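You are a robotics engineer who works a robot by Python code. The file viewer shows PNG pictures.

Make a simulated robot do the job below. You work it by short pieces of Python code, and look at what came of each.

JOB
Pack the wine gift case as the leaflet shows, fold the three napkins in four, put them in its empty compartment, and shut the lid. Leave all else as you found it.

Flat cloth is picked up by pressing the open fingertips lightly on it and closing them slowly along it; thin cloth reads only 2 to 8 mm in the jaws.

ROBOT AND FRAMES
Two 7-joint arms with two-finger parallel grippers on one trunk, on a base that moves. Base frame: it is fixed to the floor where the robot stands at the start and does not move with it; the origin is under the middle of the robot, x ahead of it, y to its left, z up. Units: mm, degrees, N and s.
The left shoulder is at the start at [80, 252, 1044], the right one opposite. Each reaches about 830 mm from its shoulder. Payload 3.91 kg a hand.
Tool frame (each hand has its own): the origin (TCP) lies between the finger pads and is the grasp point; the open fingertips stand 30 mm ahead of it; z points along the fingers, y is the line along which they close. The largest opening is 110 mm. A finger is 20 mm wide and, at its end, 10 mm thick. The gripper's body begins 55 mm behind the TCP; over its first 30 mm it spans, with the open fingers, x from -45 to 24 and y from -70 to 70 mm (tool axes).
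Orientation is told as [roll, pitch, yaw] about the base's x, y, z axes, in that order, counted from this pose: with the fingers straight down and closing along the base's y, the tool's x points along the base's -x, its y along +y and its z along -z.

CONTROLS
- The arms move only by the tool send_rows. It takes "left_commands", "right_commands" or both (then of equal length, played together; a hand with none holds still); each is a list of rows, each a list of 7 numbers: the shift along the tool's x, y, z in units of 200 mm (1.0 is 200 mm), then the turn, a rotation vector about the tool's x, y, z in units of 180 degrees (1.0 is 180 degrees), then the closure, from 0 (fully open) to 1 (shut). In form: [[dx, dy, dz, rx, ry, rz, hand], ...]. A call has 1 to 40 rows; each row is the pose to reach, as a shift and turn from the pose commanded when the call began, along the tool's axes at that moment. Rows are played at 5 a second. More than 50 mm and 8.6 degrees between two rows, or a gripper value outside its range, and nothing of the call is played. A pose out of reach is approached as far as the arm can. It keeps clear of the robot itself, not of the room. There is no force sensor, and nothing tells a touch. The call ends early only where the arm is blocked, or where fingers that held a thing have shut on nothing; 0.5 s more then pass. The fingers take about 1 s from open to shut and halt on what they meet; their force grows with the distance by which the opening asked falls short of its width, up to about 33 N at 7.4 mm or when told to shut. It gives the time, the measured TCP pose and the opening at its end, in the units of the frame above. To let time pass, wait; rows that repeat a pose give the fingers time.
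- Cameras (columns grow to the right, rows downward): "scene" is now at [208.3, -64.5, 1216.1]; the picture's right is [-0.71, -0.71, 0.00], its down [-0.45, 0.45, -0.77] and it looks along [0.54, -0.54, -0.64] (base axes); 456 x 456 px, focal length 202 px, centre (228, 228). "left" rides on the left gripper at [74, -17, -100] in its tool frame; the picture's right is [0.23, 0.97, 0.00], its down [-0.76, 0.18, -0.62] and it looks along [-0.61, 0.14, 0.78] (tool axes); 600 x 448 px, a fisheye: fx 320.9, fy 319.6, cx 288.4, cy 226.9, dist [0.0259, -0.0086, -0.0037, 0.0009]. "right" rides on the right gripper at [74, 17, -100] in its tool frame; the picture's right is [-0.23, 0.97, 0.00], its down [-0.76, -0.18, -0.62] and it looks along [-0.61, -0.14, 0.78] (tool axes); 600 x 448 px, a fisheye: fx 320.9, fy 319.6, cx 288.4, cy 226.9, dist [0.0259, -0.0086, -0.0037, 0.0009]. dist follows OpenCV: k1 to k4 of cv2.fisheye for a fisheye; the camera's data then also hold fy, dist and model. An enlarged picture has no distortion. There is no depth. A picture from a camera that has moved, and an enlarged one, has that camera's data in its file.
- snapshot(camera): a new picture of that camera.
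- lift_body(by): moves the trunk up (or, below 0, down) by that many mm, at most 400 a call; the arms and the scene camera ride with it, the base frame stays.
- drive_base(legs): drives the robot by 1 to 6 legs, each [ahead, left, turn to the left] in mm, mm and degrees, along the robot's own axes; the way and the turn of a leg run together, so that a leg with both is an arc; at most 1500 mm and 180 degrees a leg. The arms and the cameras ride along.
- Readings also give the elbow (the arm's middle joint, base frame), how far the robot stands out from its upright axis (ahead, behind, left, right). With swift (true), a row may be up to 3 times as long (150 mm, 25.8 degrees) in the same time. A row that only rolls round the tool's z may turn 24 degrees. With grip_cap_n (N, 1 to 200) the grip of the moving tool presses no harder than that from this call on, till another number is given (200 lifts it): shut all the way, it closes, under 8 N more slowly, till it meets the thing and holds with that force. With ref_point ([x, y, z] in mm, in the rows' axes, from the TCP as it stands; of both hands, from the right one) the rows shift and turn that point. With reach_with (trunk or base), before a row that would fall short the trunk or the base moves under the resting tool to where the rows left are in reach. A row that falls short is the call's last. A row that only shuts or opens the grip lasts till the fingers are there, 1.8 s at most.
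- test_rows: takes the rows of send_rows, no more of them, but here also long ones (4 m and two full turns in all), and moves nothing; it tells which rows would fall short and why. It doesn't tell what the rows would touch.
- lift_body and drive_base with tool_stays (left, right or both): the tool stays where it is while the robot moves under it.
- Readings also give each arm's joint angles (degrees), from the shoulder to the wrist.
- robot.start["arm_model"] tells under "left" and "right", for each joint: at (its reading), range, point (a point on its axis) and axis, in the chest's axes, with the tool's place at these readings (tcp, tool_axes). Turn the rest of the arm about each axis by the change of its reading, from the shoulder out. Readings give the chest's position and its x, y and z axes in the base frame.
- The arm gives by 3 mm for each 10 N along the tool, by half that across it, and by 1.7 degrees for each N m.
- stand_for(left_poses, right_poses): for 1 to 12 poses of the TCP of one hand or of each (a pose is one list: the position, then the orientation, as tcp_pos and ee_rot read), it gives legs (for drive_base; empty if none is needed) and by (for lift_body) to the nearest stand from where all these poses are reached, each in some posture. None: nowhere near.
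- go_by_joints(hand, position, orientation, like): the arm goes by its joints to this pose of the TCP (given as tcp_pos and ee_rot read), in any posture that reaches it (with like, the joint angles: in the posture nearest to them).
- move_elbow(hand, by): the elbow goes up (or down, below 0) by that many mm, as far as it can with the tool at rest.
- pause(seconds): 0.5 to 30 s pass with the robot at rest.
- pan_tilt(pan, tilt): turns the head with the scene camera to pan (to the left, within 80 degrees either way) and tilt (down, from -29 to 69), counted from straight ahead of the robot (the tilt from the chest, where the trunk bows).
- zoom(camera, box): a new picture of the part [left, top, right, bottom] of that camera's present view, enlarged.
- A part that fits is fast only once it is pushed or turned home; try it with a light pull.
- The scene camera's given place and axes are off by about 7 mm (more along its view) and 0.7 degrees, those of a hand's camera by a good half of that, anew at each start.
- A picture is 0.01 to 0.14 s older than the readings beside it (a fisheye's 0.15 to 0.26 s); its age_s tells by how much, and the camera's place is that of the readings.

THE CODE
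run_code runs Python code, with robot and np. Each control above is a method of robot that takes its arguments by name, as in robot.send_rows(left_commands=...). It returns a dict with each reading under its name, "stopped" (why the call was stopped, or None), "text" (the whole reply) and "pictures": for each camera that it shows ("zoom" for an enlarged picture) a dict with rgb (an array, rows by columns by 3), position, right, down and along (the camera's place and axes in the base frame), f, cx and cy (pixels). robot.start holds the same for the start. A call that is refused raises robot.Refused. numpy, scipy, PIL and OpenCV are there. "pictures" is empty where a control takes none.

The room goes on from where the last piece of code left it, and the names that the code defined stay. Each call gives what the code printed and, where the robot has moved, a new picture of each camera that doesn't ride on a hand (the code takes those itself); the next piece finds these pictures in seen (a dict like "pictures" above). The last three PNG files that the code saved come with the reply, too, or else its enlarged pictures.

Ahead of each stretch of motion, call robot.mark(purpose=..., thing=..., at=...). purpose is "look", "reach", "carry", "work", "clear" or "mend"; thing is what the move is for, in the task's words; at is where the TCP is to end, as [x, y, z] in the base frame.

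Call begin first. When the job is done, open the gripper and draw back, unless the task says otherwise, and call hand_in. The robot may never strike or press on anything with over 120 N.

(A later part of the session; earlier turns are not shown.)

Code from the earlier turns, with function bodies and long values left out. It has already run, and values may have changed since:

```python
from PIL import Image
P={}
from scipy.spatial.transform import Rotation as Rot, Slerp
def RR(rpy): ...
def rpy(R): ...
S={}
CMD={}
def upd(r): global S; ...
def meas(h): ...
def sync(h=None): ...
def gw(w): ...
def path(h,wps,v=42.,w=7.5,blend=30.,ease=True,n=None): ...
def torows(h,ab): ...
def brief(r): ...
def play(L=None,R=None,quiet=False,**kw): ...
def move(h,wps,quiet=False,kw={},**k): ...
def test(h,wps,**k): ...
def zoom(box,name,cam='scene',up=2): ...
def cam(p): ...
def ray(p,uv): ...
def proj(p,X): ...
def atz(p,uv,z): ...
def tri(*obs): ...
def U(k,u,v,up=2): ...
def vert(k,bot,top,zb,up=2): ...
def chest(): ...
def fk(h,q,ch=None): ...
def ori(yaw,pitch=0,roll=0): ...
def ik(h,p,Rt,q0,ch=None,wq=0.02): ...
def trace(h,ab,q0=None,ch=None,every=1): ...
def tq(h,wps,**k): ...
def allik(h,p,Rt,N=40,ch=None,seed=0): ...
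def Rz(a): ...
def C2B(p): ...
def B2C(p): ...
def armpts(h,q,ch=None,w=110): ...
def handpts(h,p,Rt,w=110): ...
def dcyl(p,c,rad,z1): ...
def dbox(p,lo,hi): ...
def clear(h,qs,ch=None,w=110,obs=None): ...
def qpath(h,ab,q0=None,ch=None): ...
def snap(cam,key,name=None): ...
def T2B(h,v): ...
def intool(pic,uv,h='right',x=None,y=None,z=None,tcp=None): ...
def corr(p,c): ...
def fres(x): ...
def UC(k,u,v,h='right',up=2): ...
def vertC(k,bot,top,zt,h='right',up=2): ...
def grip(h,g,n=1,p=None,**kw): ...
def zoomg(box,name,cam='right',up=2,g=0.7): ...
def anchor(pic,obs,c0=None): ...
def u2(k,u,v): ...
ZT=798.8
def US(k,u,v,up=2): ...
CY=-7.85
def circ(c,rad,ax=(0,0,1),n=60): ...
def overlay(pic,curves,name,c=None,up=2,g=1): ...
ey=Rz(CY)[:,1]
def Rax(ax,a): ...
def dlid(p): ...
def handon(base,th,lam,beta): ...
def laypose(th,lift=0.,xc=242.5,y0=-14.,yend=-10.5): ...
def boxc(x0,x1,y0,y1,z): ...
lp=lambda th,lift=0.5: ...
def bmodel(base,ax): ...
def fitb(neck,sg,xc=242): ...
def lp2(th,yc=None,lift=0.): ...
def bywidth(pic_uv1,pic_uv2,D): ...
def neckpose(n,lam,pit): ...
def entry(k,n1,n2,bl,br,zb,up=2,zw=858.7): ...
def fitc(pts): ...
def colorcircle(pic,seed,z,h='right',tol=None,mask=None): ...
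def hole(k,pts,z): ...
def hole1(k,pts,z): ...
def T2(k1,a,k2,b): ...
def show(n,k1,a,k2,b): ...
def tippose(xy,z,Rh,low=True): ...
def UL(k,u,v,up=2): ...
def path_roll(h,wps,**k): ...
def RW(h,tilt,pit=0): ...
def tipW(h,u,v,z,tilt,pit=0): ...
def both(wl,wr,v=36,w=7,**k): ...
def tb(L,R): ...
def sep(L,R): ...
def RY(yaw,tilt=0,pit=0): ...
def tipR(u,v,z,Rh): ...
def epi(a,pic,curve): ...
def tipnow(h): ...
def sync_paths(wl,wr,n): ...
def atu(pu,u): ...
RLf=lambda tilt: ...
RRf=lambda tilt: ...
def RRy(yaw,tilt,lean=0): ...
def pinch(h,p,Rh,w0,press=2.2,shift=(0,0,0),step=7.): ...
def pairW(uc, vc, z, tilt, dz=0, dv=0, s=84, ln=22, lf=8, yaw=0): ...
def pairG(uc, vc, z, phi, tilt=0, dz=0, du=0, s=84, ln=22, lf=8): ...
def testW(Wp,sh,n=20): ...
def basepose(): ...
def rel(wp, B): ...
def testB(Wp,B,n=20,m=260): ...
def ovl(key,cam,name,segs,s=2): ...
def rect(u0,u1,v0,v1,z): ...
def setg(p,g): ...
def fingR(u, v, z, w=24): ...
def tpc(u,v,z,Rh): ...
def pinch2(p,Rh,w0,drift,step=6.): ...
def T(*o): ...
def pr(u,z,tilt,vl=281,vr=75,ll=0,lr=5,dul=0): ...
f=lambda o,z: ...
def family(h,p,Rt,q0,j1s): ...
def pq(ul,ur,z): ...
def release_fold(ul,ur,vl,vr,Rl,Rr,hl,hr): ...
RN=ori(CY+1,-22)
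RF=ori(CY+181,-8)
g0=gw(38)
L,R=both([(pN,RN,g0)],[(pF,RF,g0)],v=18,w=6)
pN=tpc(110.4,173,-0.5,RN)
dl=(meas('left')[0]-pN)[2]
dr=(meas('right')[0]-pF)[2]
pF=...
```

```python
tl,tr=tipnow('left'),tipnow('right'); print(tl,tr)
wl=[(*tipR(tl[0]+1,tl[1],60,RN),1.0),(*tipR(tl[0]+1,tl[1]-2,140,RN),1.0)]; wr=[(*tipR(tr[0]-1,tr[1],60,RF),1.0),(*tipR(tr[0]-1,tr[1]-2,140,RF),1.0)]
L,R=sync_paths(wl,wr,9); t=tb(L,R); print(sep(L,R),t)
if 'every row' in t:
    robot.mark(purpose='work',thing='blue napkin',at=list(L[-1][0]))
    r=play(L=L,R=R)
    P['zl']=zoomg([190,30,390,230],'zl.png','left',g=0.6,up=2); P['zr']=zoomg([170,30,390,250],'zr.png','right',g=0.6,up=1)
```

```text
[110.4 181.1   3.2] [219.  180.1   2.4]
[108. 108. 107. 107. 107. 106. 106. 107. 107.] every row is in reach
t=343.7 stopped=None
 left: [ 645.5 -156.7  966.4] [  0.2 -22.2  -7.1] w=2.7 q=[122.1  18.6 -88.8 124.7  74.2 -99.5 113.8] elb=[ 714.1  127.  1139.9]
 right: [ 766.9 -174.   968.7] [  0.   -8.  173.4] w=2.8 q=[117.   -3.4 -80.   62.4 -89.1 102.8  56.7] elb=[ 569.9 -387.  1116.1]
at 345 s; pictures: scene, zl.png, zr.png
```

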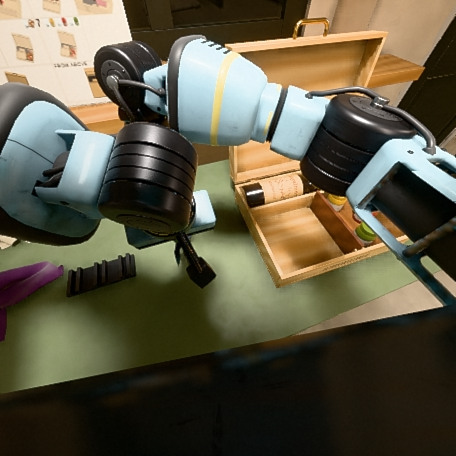

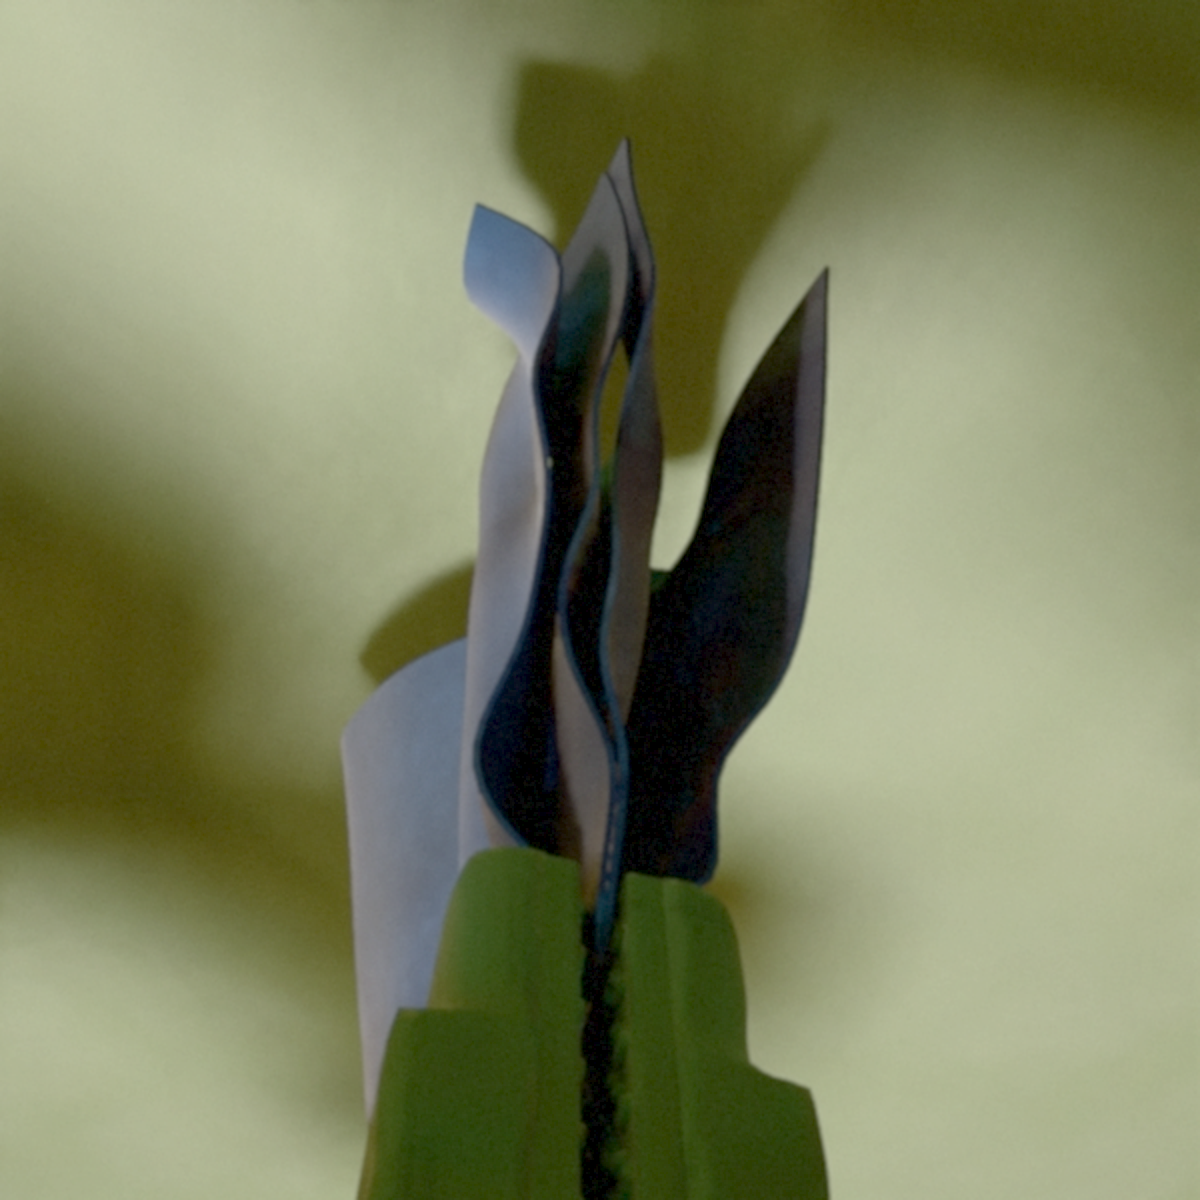

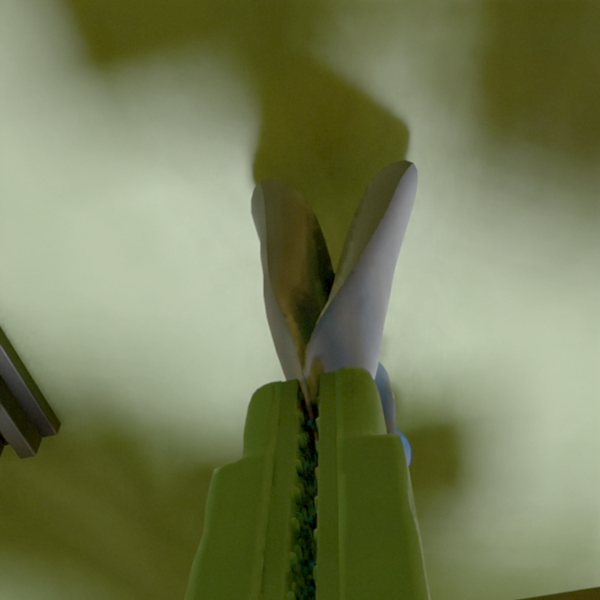

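```python
def carry_path(s,vc=-97,ustart=-45):
    k=dict(s=s)
    return [pairG(135,135,175,-22,**k),pairG(60,30,196,-58,**k),pairG(ustart+5,vc+15,194,-86,**k),pairG(ustart,vc,160,-90,**k),pairG(ustart+2,vc,132,-90,**k)]
def drag_path(s,zf,vc=-97,uf=146):
    k=dict(s=s)
    return [pairG(-8,vc,104,-90,**k),pairG(35,vc,86,-90,-2,**k),pairG(75,vc,max(54,zf+20),-90,-4,**k),pairG(110,vc,zf+11,-90,-5,**k),pairG(uf,vc,zf,-90,-5,**k)]
for us in (-45,-35):
    W=carry_path(106.5,ustart=us)+drag_path(106.5,19)
    L,R=sync_paths([a for a,b in W],[b for a,b in W],30); print(us,sep(L,R),tb(L,R))
qs=qpath('right',R); clear('right',qs,w=5); print([fk('right',q)[2][3].round() for q in qs[::5]]); clear('left',qpath('left',L),w=5)
```

```text
-45 [108. 107. 106. 106. 105. 106. 107. 106. 106. 107. 107. 106. 106. 106. 107. 107. 107. 107. 107. 107. 107. 107. 107. 107. 107. 107. 107. 107. 107. 106.] every row is in reach
-35 [108. 107. 106. 106. 105. 106. 107. 106. 106. 107. 107. 106. 106. 106. 107. 107. 107. 107. 107. 107. 107. 107. 107. 107. 107. 107. 107. 107. 107. 106.] every row is in reach
{'lid': (49, 'cam', 3), 'case': (-38, 'finger', 26), 'table': (15, 'finger', 29)}
[array([ 569., -396., 1118.]), array([ 450., -600., 1120.]), array([ 224., -674., 1122.]), array([ 221., -674., 1111.]), array([ 287., -670., 1089.]), array([ 346., -653., 1064.])]
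{'lid': (78, 'body', 29), 'case': (-38, 'finger', 26), 'table': (15, 'finger', 29)}
at 345 s; pictures: scene
```

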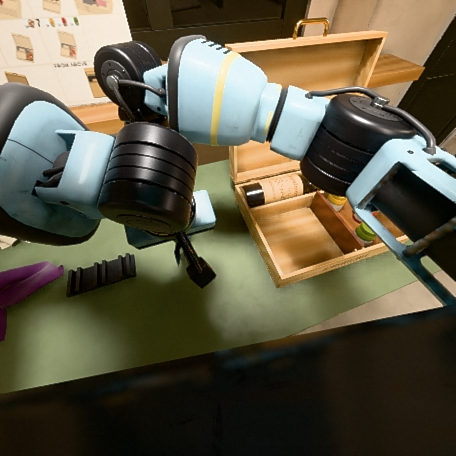

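```python
W=carry_path(106.5); L,R=sync_paths([a for a,b in W],[b for a,b in W],19); t=tb(L,R); print(t)
if 'every row' in t:
    robot.mark(purpose='carry',thing='blue napkin',at=list(drag_path(106.5,19)[-1][1][0]))
    r=play(L=L,R=R)
    if not r['stopped'] and S['right_elbow'][2]>1000 and S['left_elbow'][2]>980:
        W=drag_path(106.5,19); L,R=sync_paths([a for a,b in W],[b for a,b in W],12); t=tb(L,R); print(t)
        if 'every row' in t: r=play(L=L,R=R)
    snap('left','l0'); snap('right','r0'); ovl('l0','left','a.png',[]); ovl('r0','right','b.png',[])
```

```text
every row is in reach
Traceback (most recent call last):
  File "code197", line 4, in <module>
    r=play(L=L,R=R)
  File "code4", line 69, in play
    r=robot.send_rows(**{k+'_commands':torows(k,v[i:i+40]) for k,v in ab.items()},**kw); upd(r)
Refused: row 5 steps farther than a row can; nothing moved
at 345 s; pictures: scene
```

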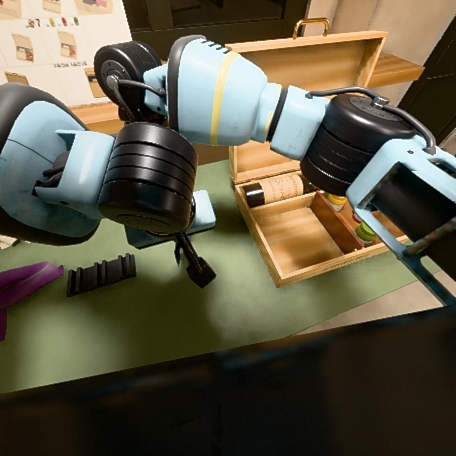

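```python
def sync2(W,v=40.,w=7.6,ease=True):
    from scipy.interpolate import PchipInterpolator as PI
    hs=('left','right'); pts=[[(CMD[h]['p'],CMD[h]['R'],CMD[h]['g'])]+[x[i] for x in W] for i,h in enumerate(hs)]
    d=[max(max(np.linalg.norm(p[j+1][0]-p[j][0])/v,np.degrees(Rot.from_matrix(p[j][1].T@p[j+1][1]).magnitude())/w) for p in pts) for j in range(len(W))]
    k=np.r_[0,np.cumsum(np.maximum(d,1e-2))]; n=int(np.ceil(k[-1]+1.5)); wt=np.ones(n)
    if n>=3: wt[0]=.5; wt[-1]=.35
    if n>=5: wt[-2]=.7
    ss=np.minimum(np.cumsum(wt)/wt.sum()*k[-1],k[-1]); out=[]
    for p in pts:
        f=PI(k,np.array([q[0] for q in p])); sl=Slerp(k,Rot.from_matrix([q[1] for q in p]))
        out.append([(f(s),sl(s).as_matrix(),float(np.interp(s,k,[q[2] for q in p]))) for s in ss])
    return out
def pack(s,zf,uf=146,vc=-97):
    L,R=sync2(carry_path(s,vc)); t=tb(L,R); print(len(L),sep(L,R),t)
    if 'every row' not in t: return
    robot.mark(purpose='carry',thing=NAP,at=list(drag_path(s,zf,vc,uf)[-1][1][0]))
    r=play(L=L,R=R)
    if not r['stopped'] and S['right_elbow'][2]>1000 and S['left_elbow'][2]>980:
        L,R=sync2(drag_path(s,zf,vc,uf),v=24); t=tb(L,R); print(len(L),t)
        if 'every row' in t: r=play(L=L,R=R)
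    snap('left','l0'); snap('right','r0'); ovl('l0','left','a.png',[]); ovl('r0','right','b.png',[])
NAP='blue napkin'; pack(106.5,19)
```

```text
16 [107. 106. 106. 107. 107. 106. 106. 106. 107. 107. 107. 106. 106. 107. 107. 106.] every row is in reach
t=348.1 stopped=None
 left: [ 474.8 -347.   958.7] [  0.  -22.2 -97.8] w=2.7 q=[117.4  -9.3 -87.  106.4  77.4 -74.9  35.5] elb=[ 668.2  -27.9 1117. ]
 right: [ 458.8 -467.6  960.9] [ 0.2 -8.  82.1] w=2.8 q=[111.5  84.4 -76.2 141.9 -79.4  89.  139.3] elb=[ 206.1 -673.2 1120. ]
11 every row is in reach
t=350.9 stopped=None
 left: [ 664.7 -372.7  845.2] [ -5.4 -22.  -95.8] w=2.8 q=[105.8  -3.7 -90.8  72.4  85.2 -64.7  -5.8] elb=[ 676.    3. 1047.]
 right: [ 648.4 -493.3  847.8] [ 5.2 -8.  81.5] w=2.8 q=[103.4  53.1 -83.7  97.6 -90.1  85.  125.4] elb=[ 377.9 -640.1 1064. ]
at 351 s; pictures: scene, a.png, b.png
```

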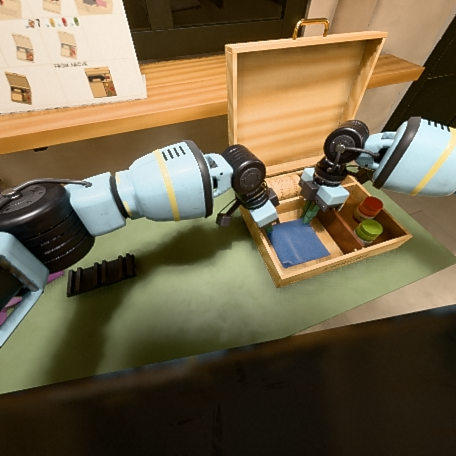

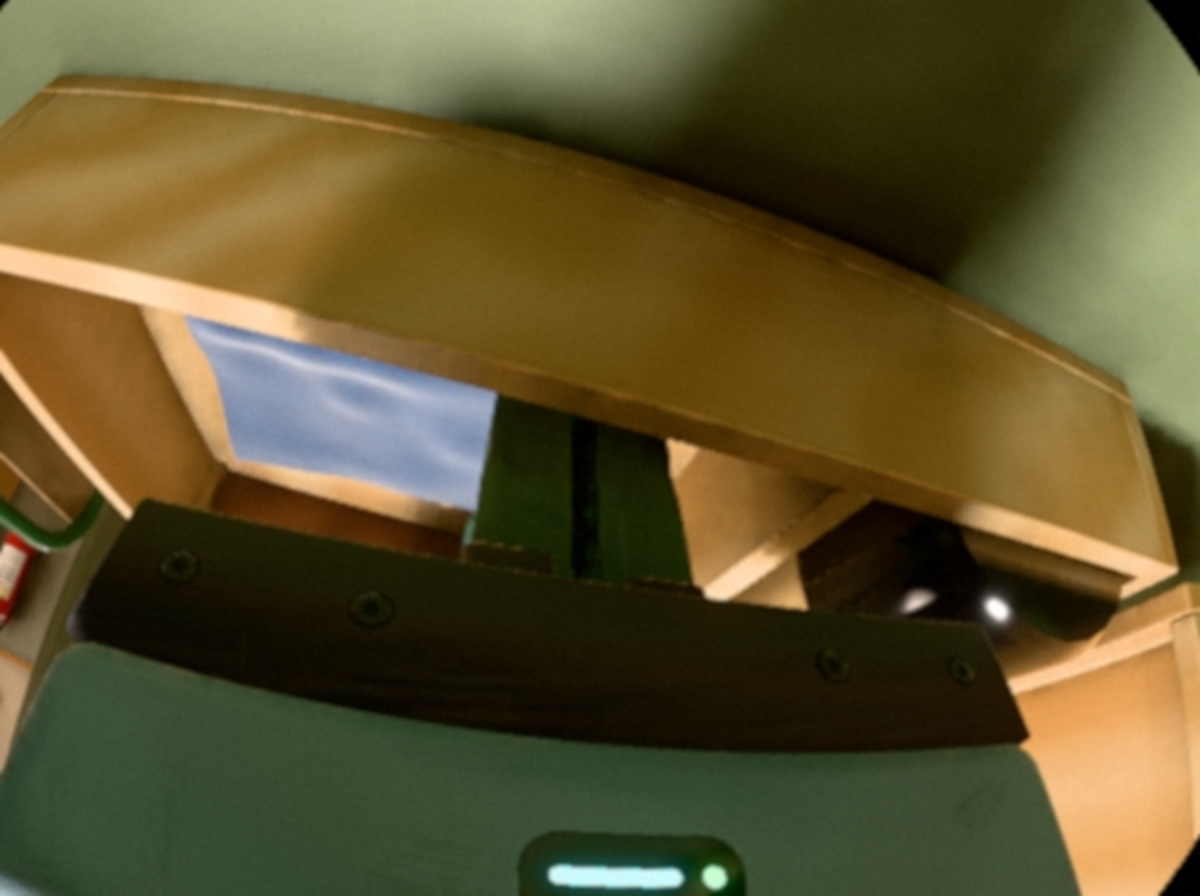

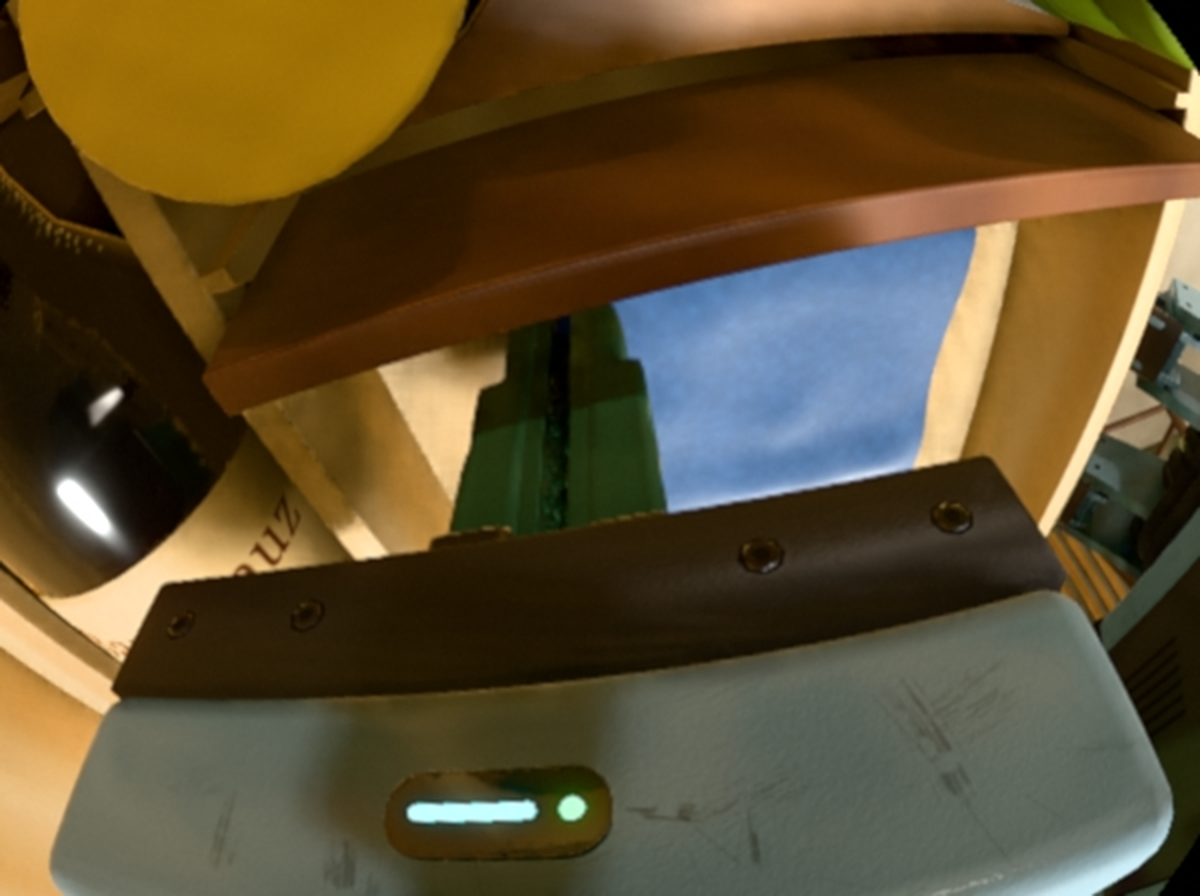

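```python
def unpack(s,zf,uf=146,vc=-97):
    W=[setg(pairG(uf+du,vc,zf+dz,-90,-5,s=s),gw(w_)) for du,dz,w_ in ((0.5,1.2,11),(1.5,2.5,20))]
    robot.mark(purpose='clear',thing=NAP,at=list(pairG(135,vc+10,135,-90,0,s=s+20)[1][0]))
    play(L=[a for a,b in W],R=[b for a,b in W],quiet=True)
    W=[setg(p,gw(20)) for p in [pairG(uf+9,vc,zf+12,-90,-4,s=s),pairG(uf+11,vc-2,max(62,zf+36),-90,-2,s=s),pairG(135,vc+10,135,-90,0,s=s+20)]]
    L,R=sync2(W,v=28); t=tb(L,R); print(t)
    if 'every row' in t: play(L=L,R=R)
    P['z0']=zoom([250,190,360,300],'z0.png'); snap('left','l0'); snap('right','r0'); ovl('l0','left','a.png',[]); ovl('r0','right','b.png',[])
unpack(106.5,19)
```

```text
every row is in reach
t=353.2 stopped=None
 left: [ 653.4 -351.2  961.7] [  0.  -22.1 -97.8] w=19.7 q=[116.7   0.9 -85.2  85.9  86.8 -72.7   3.6] elb=[ 694.   26. 1114.]
 right: [ 634.7 -492.6  964.1] [ 0.  -7.8 82.1] w=19.7 q=[112.3  57.9 -76.8 106.4 -84.7  93.7 130.4] elb=[ 358.1 -652.8 1105.9]
at 353 s; pictures: scene, z0.png, a.png, b.png
```

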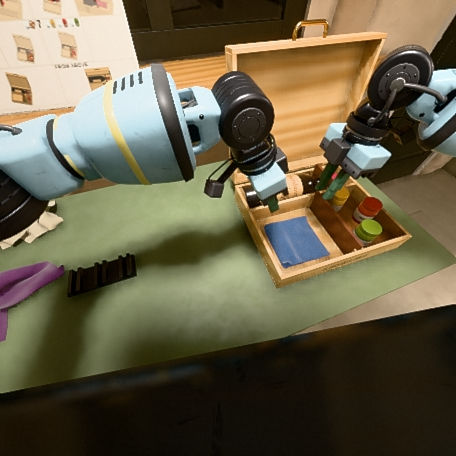

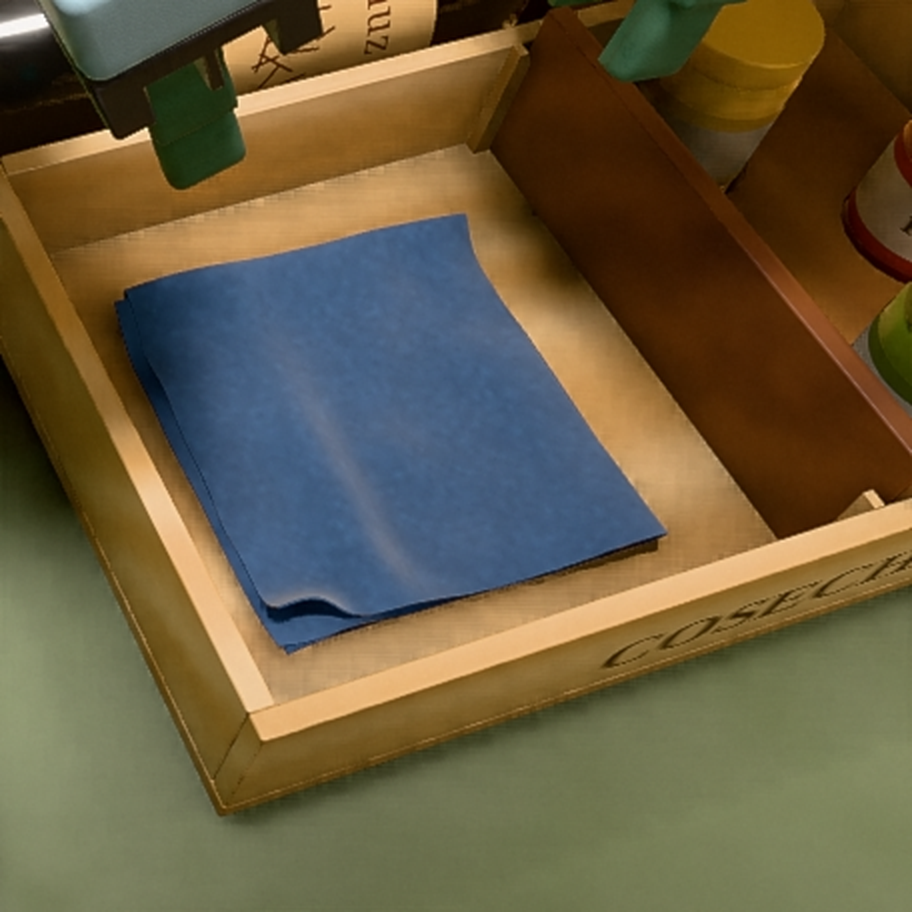

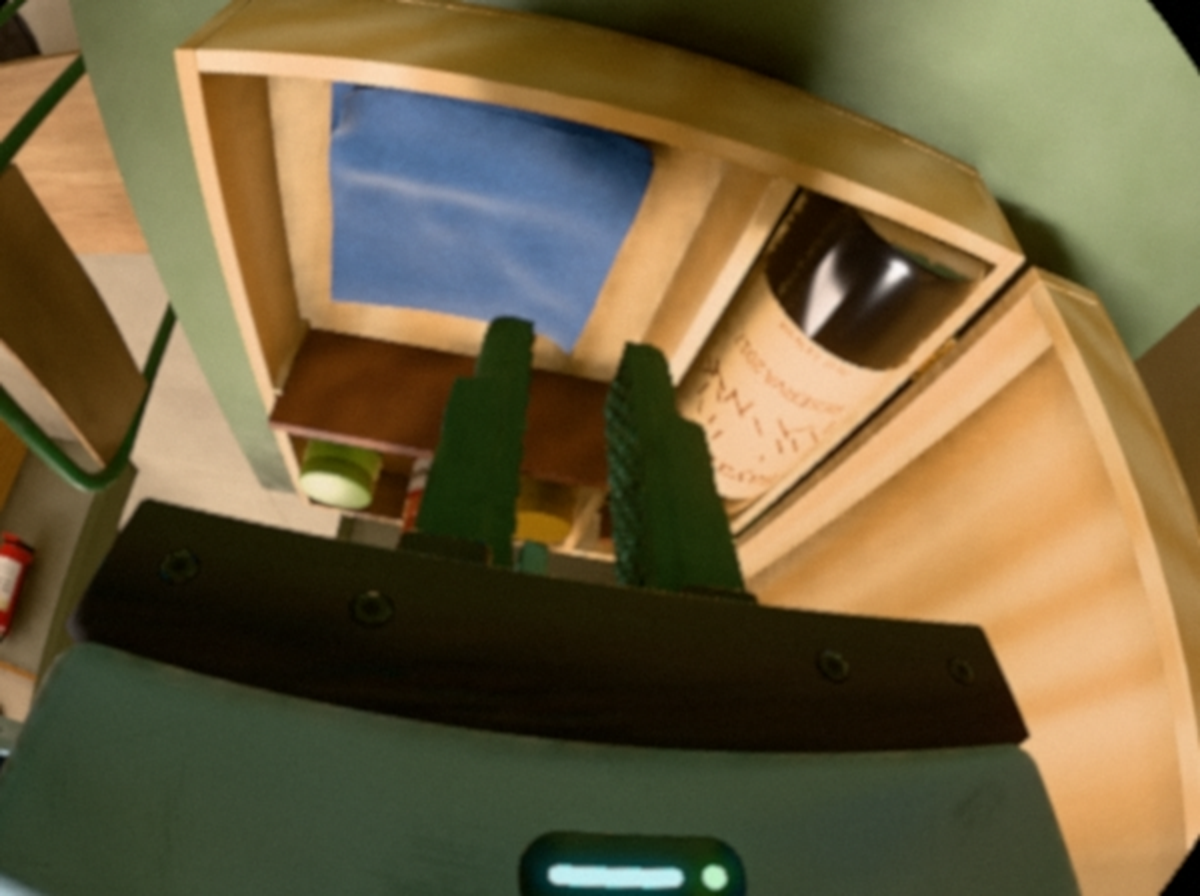

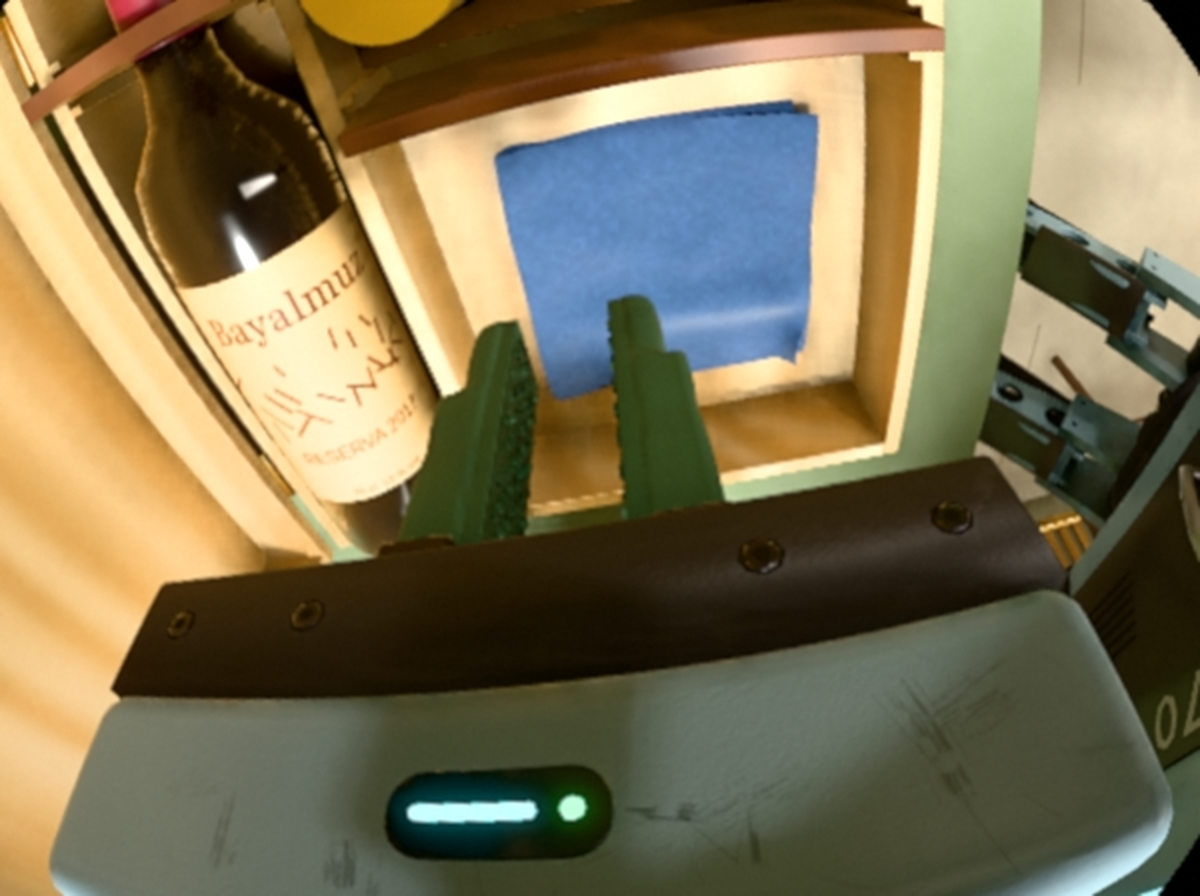

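```python
for k in ['n3','n4','n5','L2','g5','g7']:
    p=P[k]; print(k,np.round(p['position']),round(p['f']),np.round(proj(p,[740,230,805])),np.round(proj(p,[980,210,805])),p['rgb'].shape)
def show(k,name,g=0.7,s=2):
    im=Image.fromarray((255*(P[k]['rgb']/255.)**g).astype('uint8')); im.resize((im.width*s,im.height*s),Image.LANCZOS).save(name)
show('n4','a.png'); show('n5','b.png'); show('n3','c.png')
```

```text
n3 [ 440.  -32. 1276.] 795 [250. 223.] [271. -68.] (456, 456, 3)
n4 [ 440.  -32. 1276.] 1214 [190. 688.] [221. 244.] (456, 456, 3)
n5 [ 440.  -32. 1276.] 1214 [-314.  808.] [-283.  364.] (456, 456, 3)
L2 [ 577.  363. 1200.] 321 [163. 117.] [152. 246.] (448, 600, 3)
g5 [735. 112. 964.] 337 [ 1621. -1477.] [648. 343.] (600, 600, 3)
g7 [735. 112. 964.] 943 [ 4076. -4902.] [1353.  189.] (600, 600, 3)
at 353 s; pictures: a.png, b.png, c.png
```

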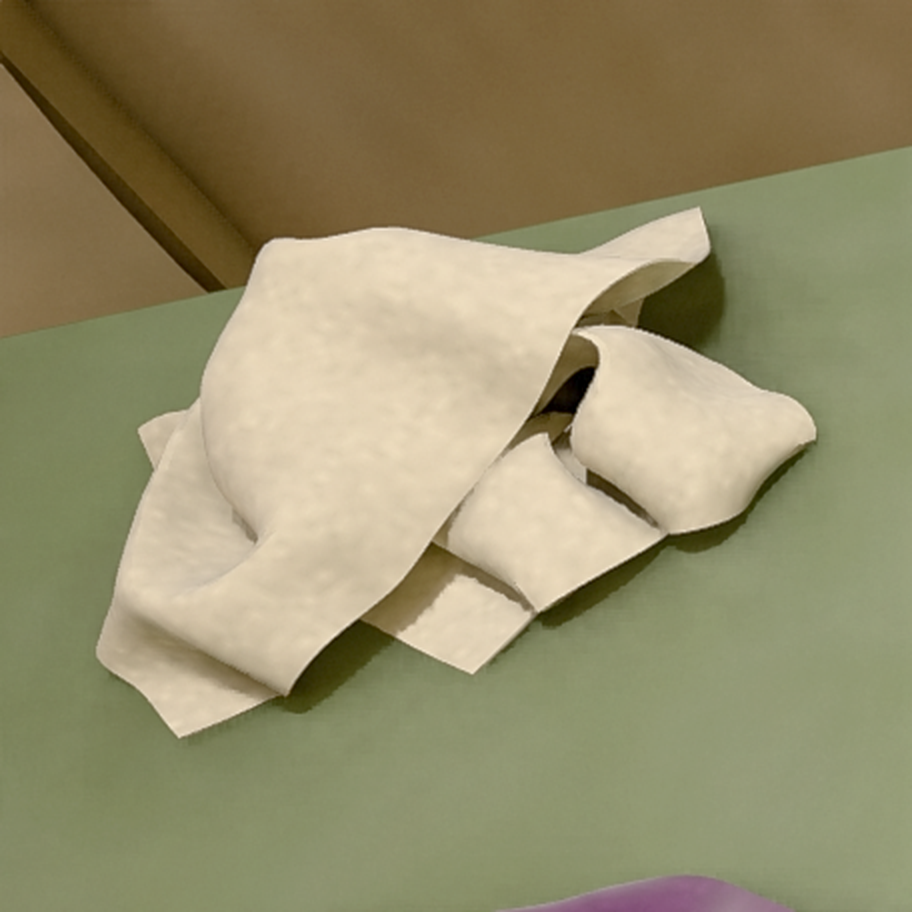

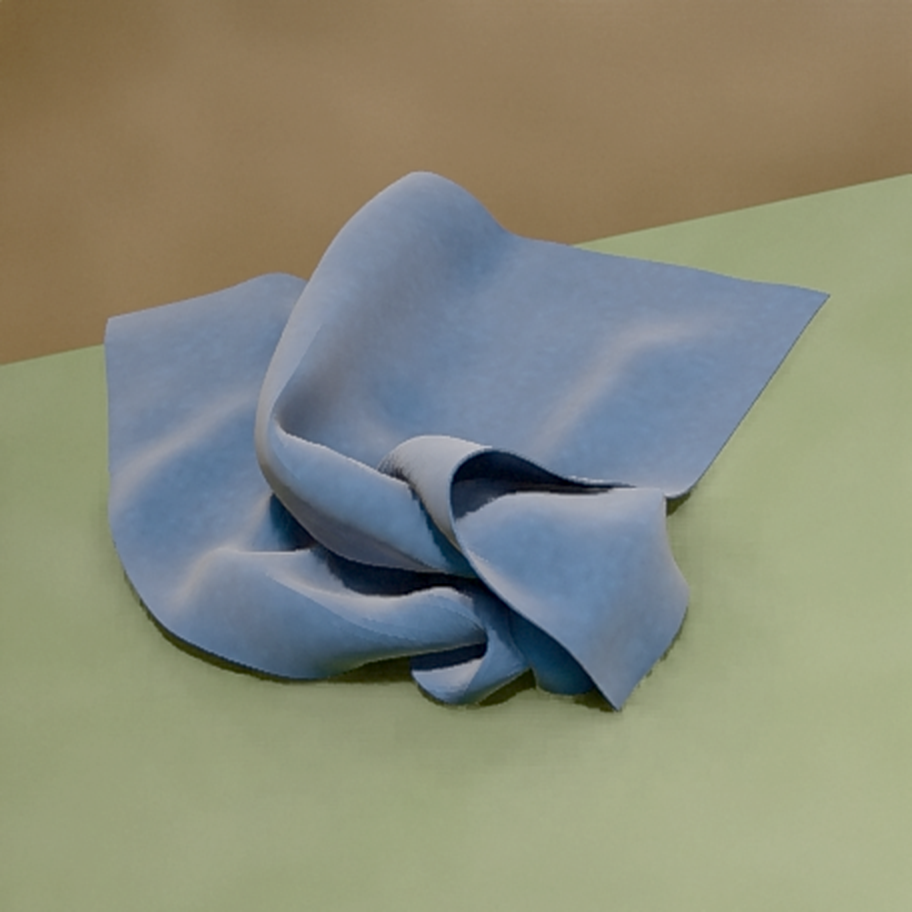

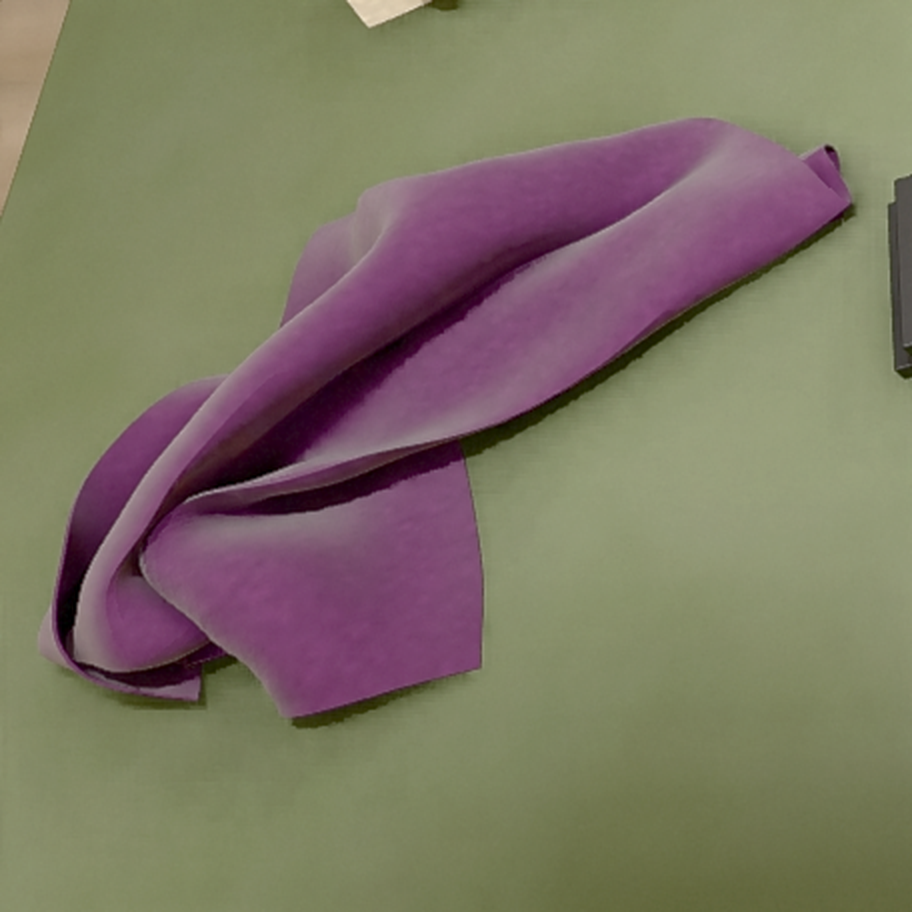

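```python
A=atz(*US('n3',481,667),ZT+1.5); A2=atz(*US('n3',482,580),ZT+1.5); A3=atz(*US('n3',380,692),ZT+2); print(A.round(1),A2.round(1),A3.round(1))
e=(A2-A)/np.linalg.norm(A2-A); yawA=np.degrees(np.arctan2(e[1],e[0])); nrm=np.array([-e[1],e[0],0]); print(yawA)
RA=ori(yawA,0); cA=A+e*19+nrm*21
NAP='purple napkin'
wl=[(np.array([660,-150,985.]),ori(-65,-14),gw(26)),(np.array([690,150,930.]),ori(-18,-4),gw(32)),(tippose(cA[:2],ZT+42,RA),RA,gw(32))]
t=tq('left',wl,v=46,blend=60); print(t); qs=qpath('left',path('left',wl,v=46,blend=60)); print(qs[-1].round(),fk('left',qs[-1])[2][3].round())
if 'every row' in t:
    robot.mark(purpose='reach',thing=NAP,at=list(tippose(cA[:2],ZT,RA)))
    r=move('left',wl,v=44,blend=60)
    P['zl']=zoomg([170,20,410,260],'zl.png','left',g=0.7)
```

```text
[676.4 232.1 800.3] [701.8 231.5 800.3] [680.7 256.9 800.8]
-1.3115135530131488
every row is in reach
[112.  95. -96. 127.  83. -80.  48.] [ 477.  463. 1117.]
t=357.0 stopped=None
 left: [695.7 254.  870.3] [-0.3  0.  -1.3] w=30.8 q=[107.6  94.9 -91.8 127.1  83.4 -79.4  47.8] elb=[ 476.   463.9 1119. ]
 right: [ 635.6 -492.1  963.6] [ 0.1 -7.8 82.1] w=19.7 q=[112.2  57.7 -76.9 106.3 -84.7  93.7 130.4] elb=[ 357.9 -652.  1106. ]
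at 357 s; pictures: scene, zl.png
```

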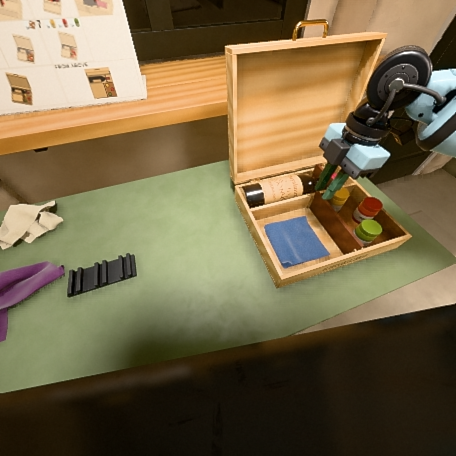

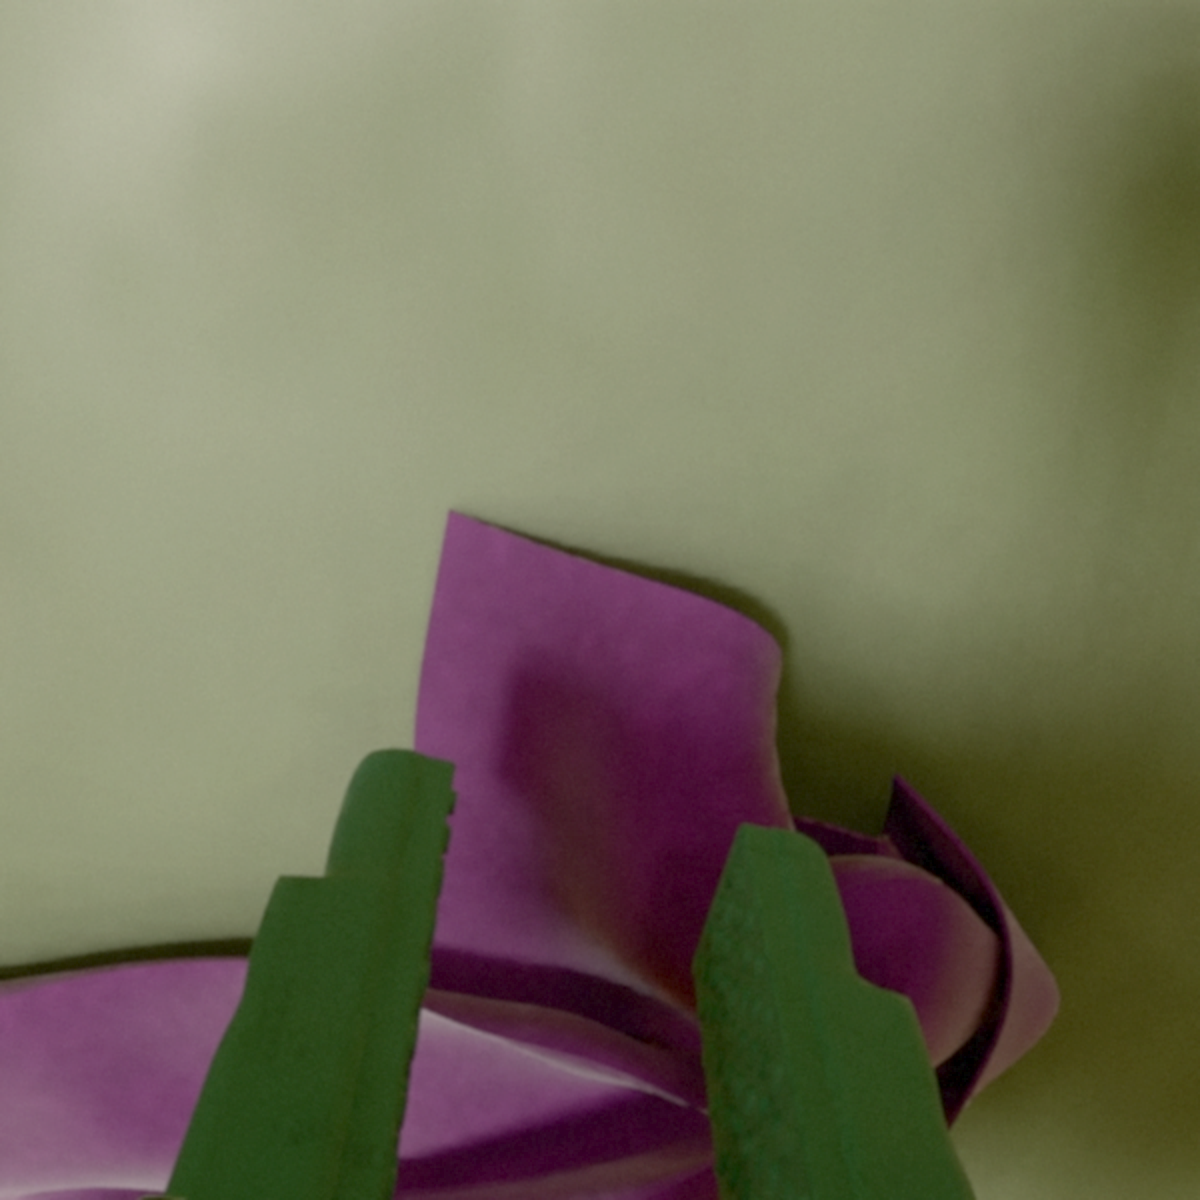

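```python
A=atz(*UL('zl',450,511),ZT+1.2); A2=atz(*UL('zl',415,740),ZT+1.2); print(A.round(1),A2.round(1),atz(*UL('zl',580,556),ZT+2).round(1),atz(*UL('zl',780,650),ZT+5).round(1))
e=(A2-A)/np.linalg.norm(A2-A); yawA=np.degrees(np.arctan2(e[1],e[0])); nrm=np.array([-e[1],e[0],0]); print(yawA)
def tablepinch(h,c,Rh,w0,drift,z0=0.0,press=2.0,v=20):
    p=tippose(c[:2],ZT+z0,Rh); robot.mark(purpose='reach',thing=NAP,at=list(p))
    move(h,[(p+[0,0,14],Rh,gw(w0)),(p,Rh,gw(w0))],v=v,blend=8,quiet=True); d=(meas(h)[0]-p)[2]; print('give',round(d,1))
    for i in range(3):
        if d>=1.5: break
        p=p-[0,0,max(1.1,press-max(d,0)) if d>0.8 else 2.0]; play(**{h[0].upper():[(p,Rh,gw(w0))]},quiet=True); d=(meas(h)[0]-p)[2]; print('give',round(d,1))
    robot.mark(purpose='work',thing=NAP,at=list(p))
    play(**{h[0].upper():pinch2(p,Rh,w0,drift,step=5.5)})
RA=ori(yawA,0); cA=A+e*17+nrm*(4.5+14.5)
tablepinch('left',cA,RA,29,-e)
P['zl']=zoomg([220,90,370,240],'zl.png','left',g=0.6)
```

```text
[672.2 232.2 800. ] [703.8 231.6 800. ] [674.1 249.2 800.8] [679.8 276.9 803.8]
-1.2002785210244062
give 1.3
give 2.3
t=359.9 stopped=None
 left: [684.8 251.8 830. ] [ 0.2 -0.1 -1.4] w=2.4 q=[102.4  93.9 -95.  127.5  77.7 -73.   50.3] elb=[ 481.1  462.  1115.9]
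 right: [ 635.4 -492.2  963.6] [ 0.1 -7.8 82.1] w=19.7 q=[112.2  57.7 -76.9 106.3 -84.7  93.7 130.4] elb=[ 357.9 -652.  1106. ]
at 360 s; pictures: scene, zl.png
```

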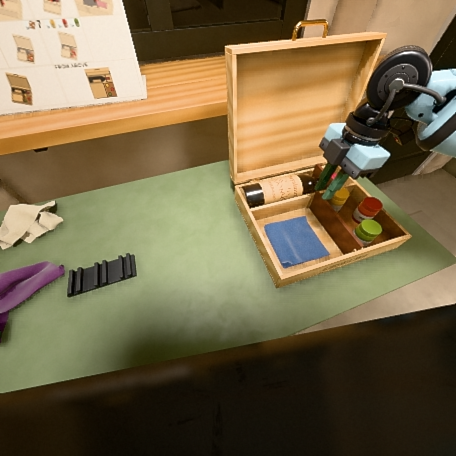

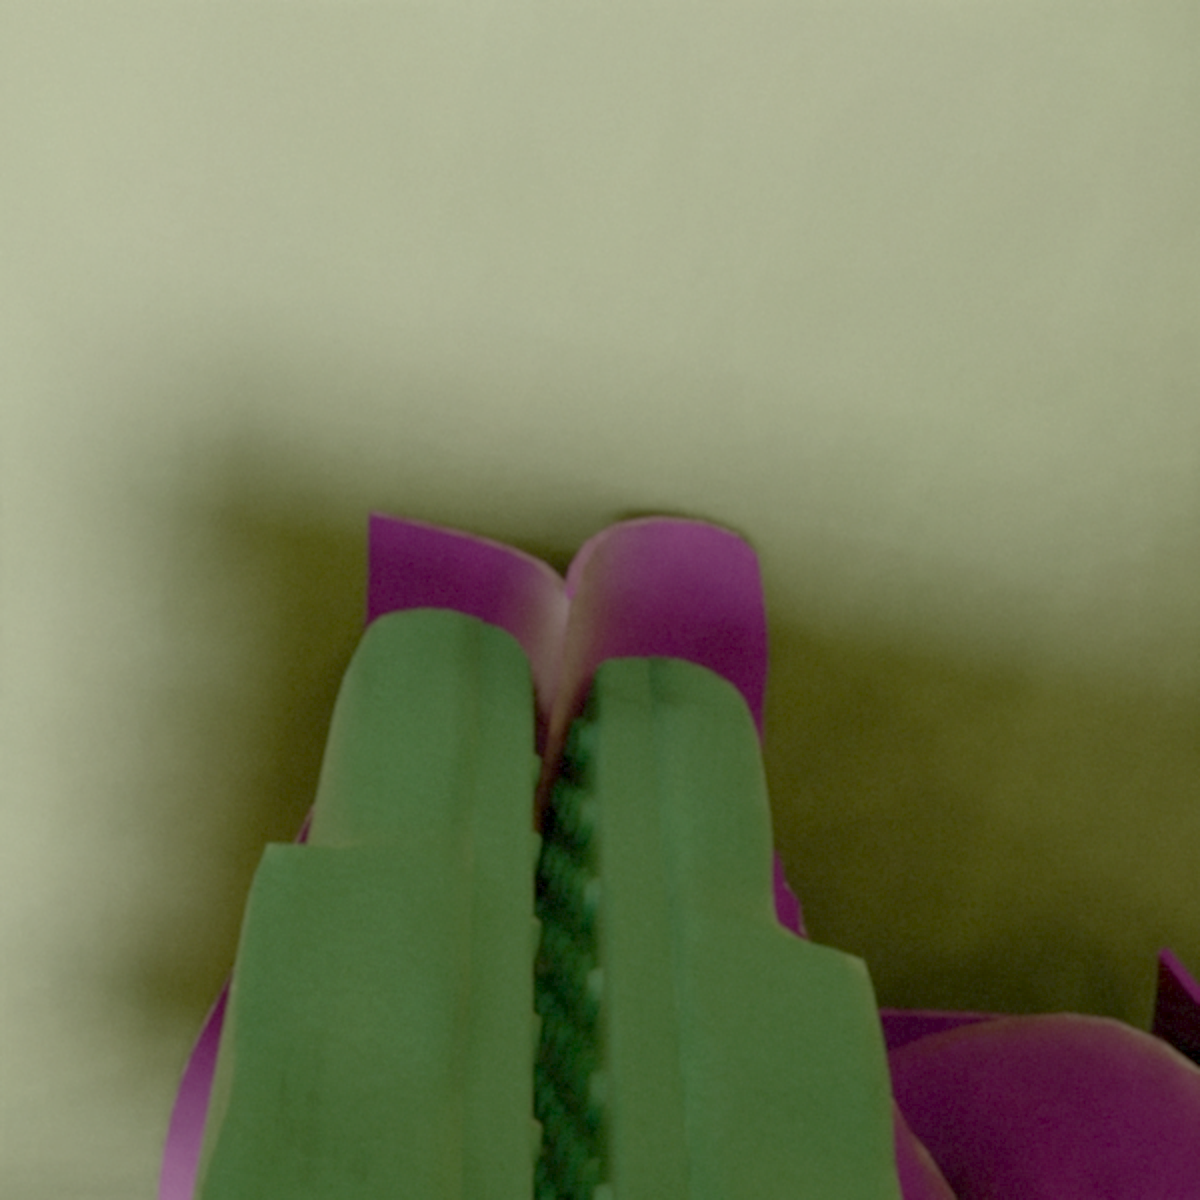

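```python
p0=CMD['left']['p']
wl=[(p0+[8,-4,130],CMD['left']['R'],1.),(np.array([725,200,1130.]),RY(-25,8,-4),1.),(*tipR(190,290,395,RY(-70,16,-10)),1.)]
wr=[(*tipR(140,-70,200,ori(CY+88,-30)),gw(30)),(*tipR(165,95,215,ori(CY+76,-80)),gw(32))]
L,R=both(wl,wr,v=40,w=7.5,blend=60); t=tb(L,R); print(len(L),t)
for h,ab in (('left',L),('right',R)):
    qs=qpath(h,ab); clear(h,qs,w=32); print(qs[-1].round(),fk(h,qs[-1])[2][3].round())
```

```text
17 every row is in reach
{'lid': (319, 'finger', 16), 'case': (430, 'finger', 16), 'table': (15, 'finger', 0)}
[ 139.   38.  -65.  104.   99. -108.    7.] [ 679.  245. 1231.]
{'lid': (102, 'body', 16), 'case': (65, 'cam', 16), 'table': (125, 'cam', 16)}
[ 84.  49. -59. 114. -55.  35. 127.] [ 368. -624.  999.]
at 360 s; pictures: scene
```

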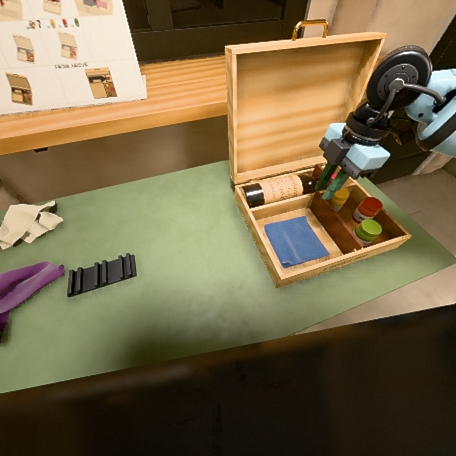

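```python
robot.mark(purpose='work',thing=NAP,at=list(L[-1][0]))
r=play(L=L,R=R)
P['zr']=zoomg([150,20,430,300],'zr.png','right',g=0.55); P['z1']=zoomg([0,50,220,270],'z1.png','scene',g=0.7); P['zl']=zoomg([150,0,450,300],'zl.png','left',g=0.6,up=1)
```

```text
t=363.9 stopped=None
 left: [ 741.1  -52.9 1221.9] [ 15.6 -15.  -81.3] w=2.2 q=[ 144.2   39.3  -72.   104.4  102.4 -103.6    6.5] elb=[ 668.1  256.1 1250.2]
 right: [ 688.3 -276.4 1018.8] [  0.3 -80.   67.8] w=32.8 q=[ 83.1  49.  -58.1 113.6 -56.3  35.7 127.8] elb=[ 368.9 -623.   996.9]
at 366 s; pictures: scene, zr.png, z1.png, zl.png
```

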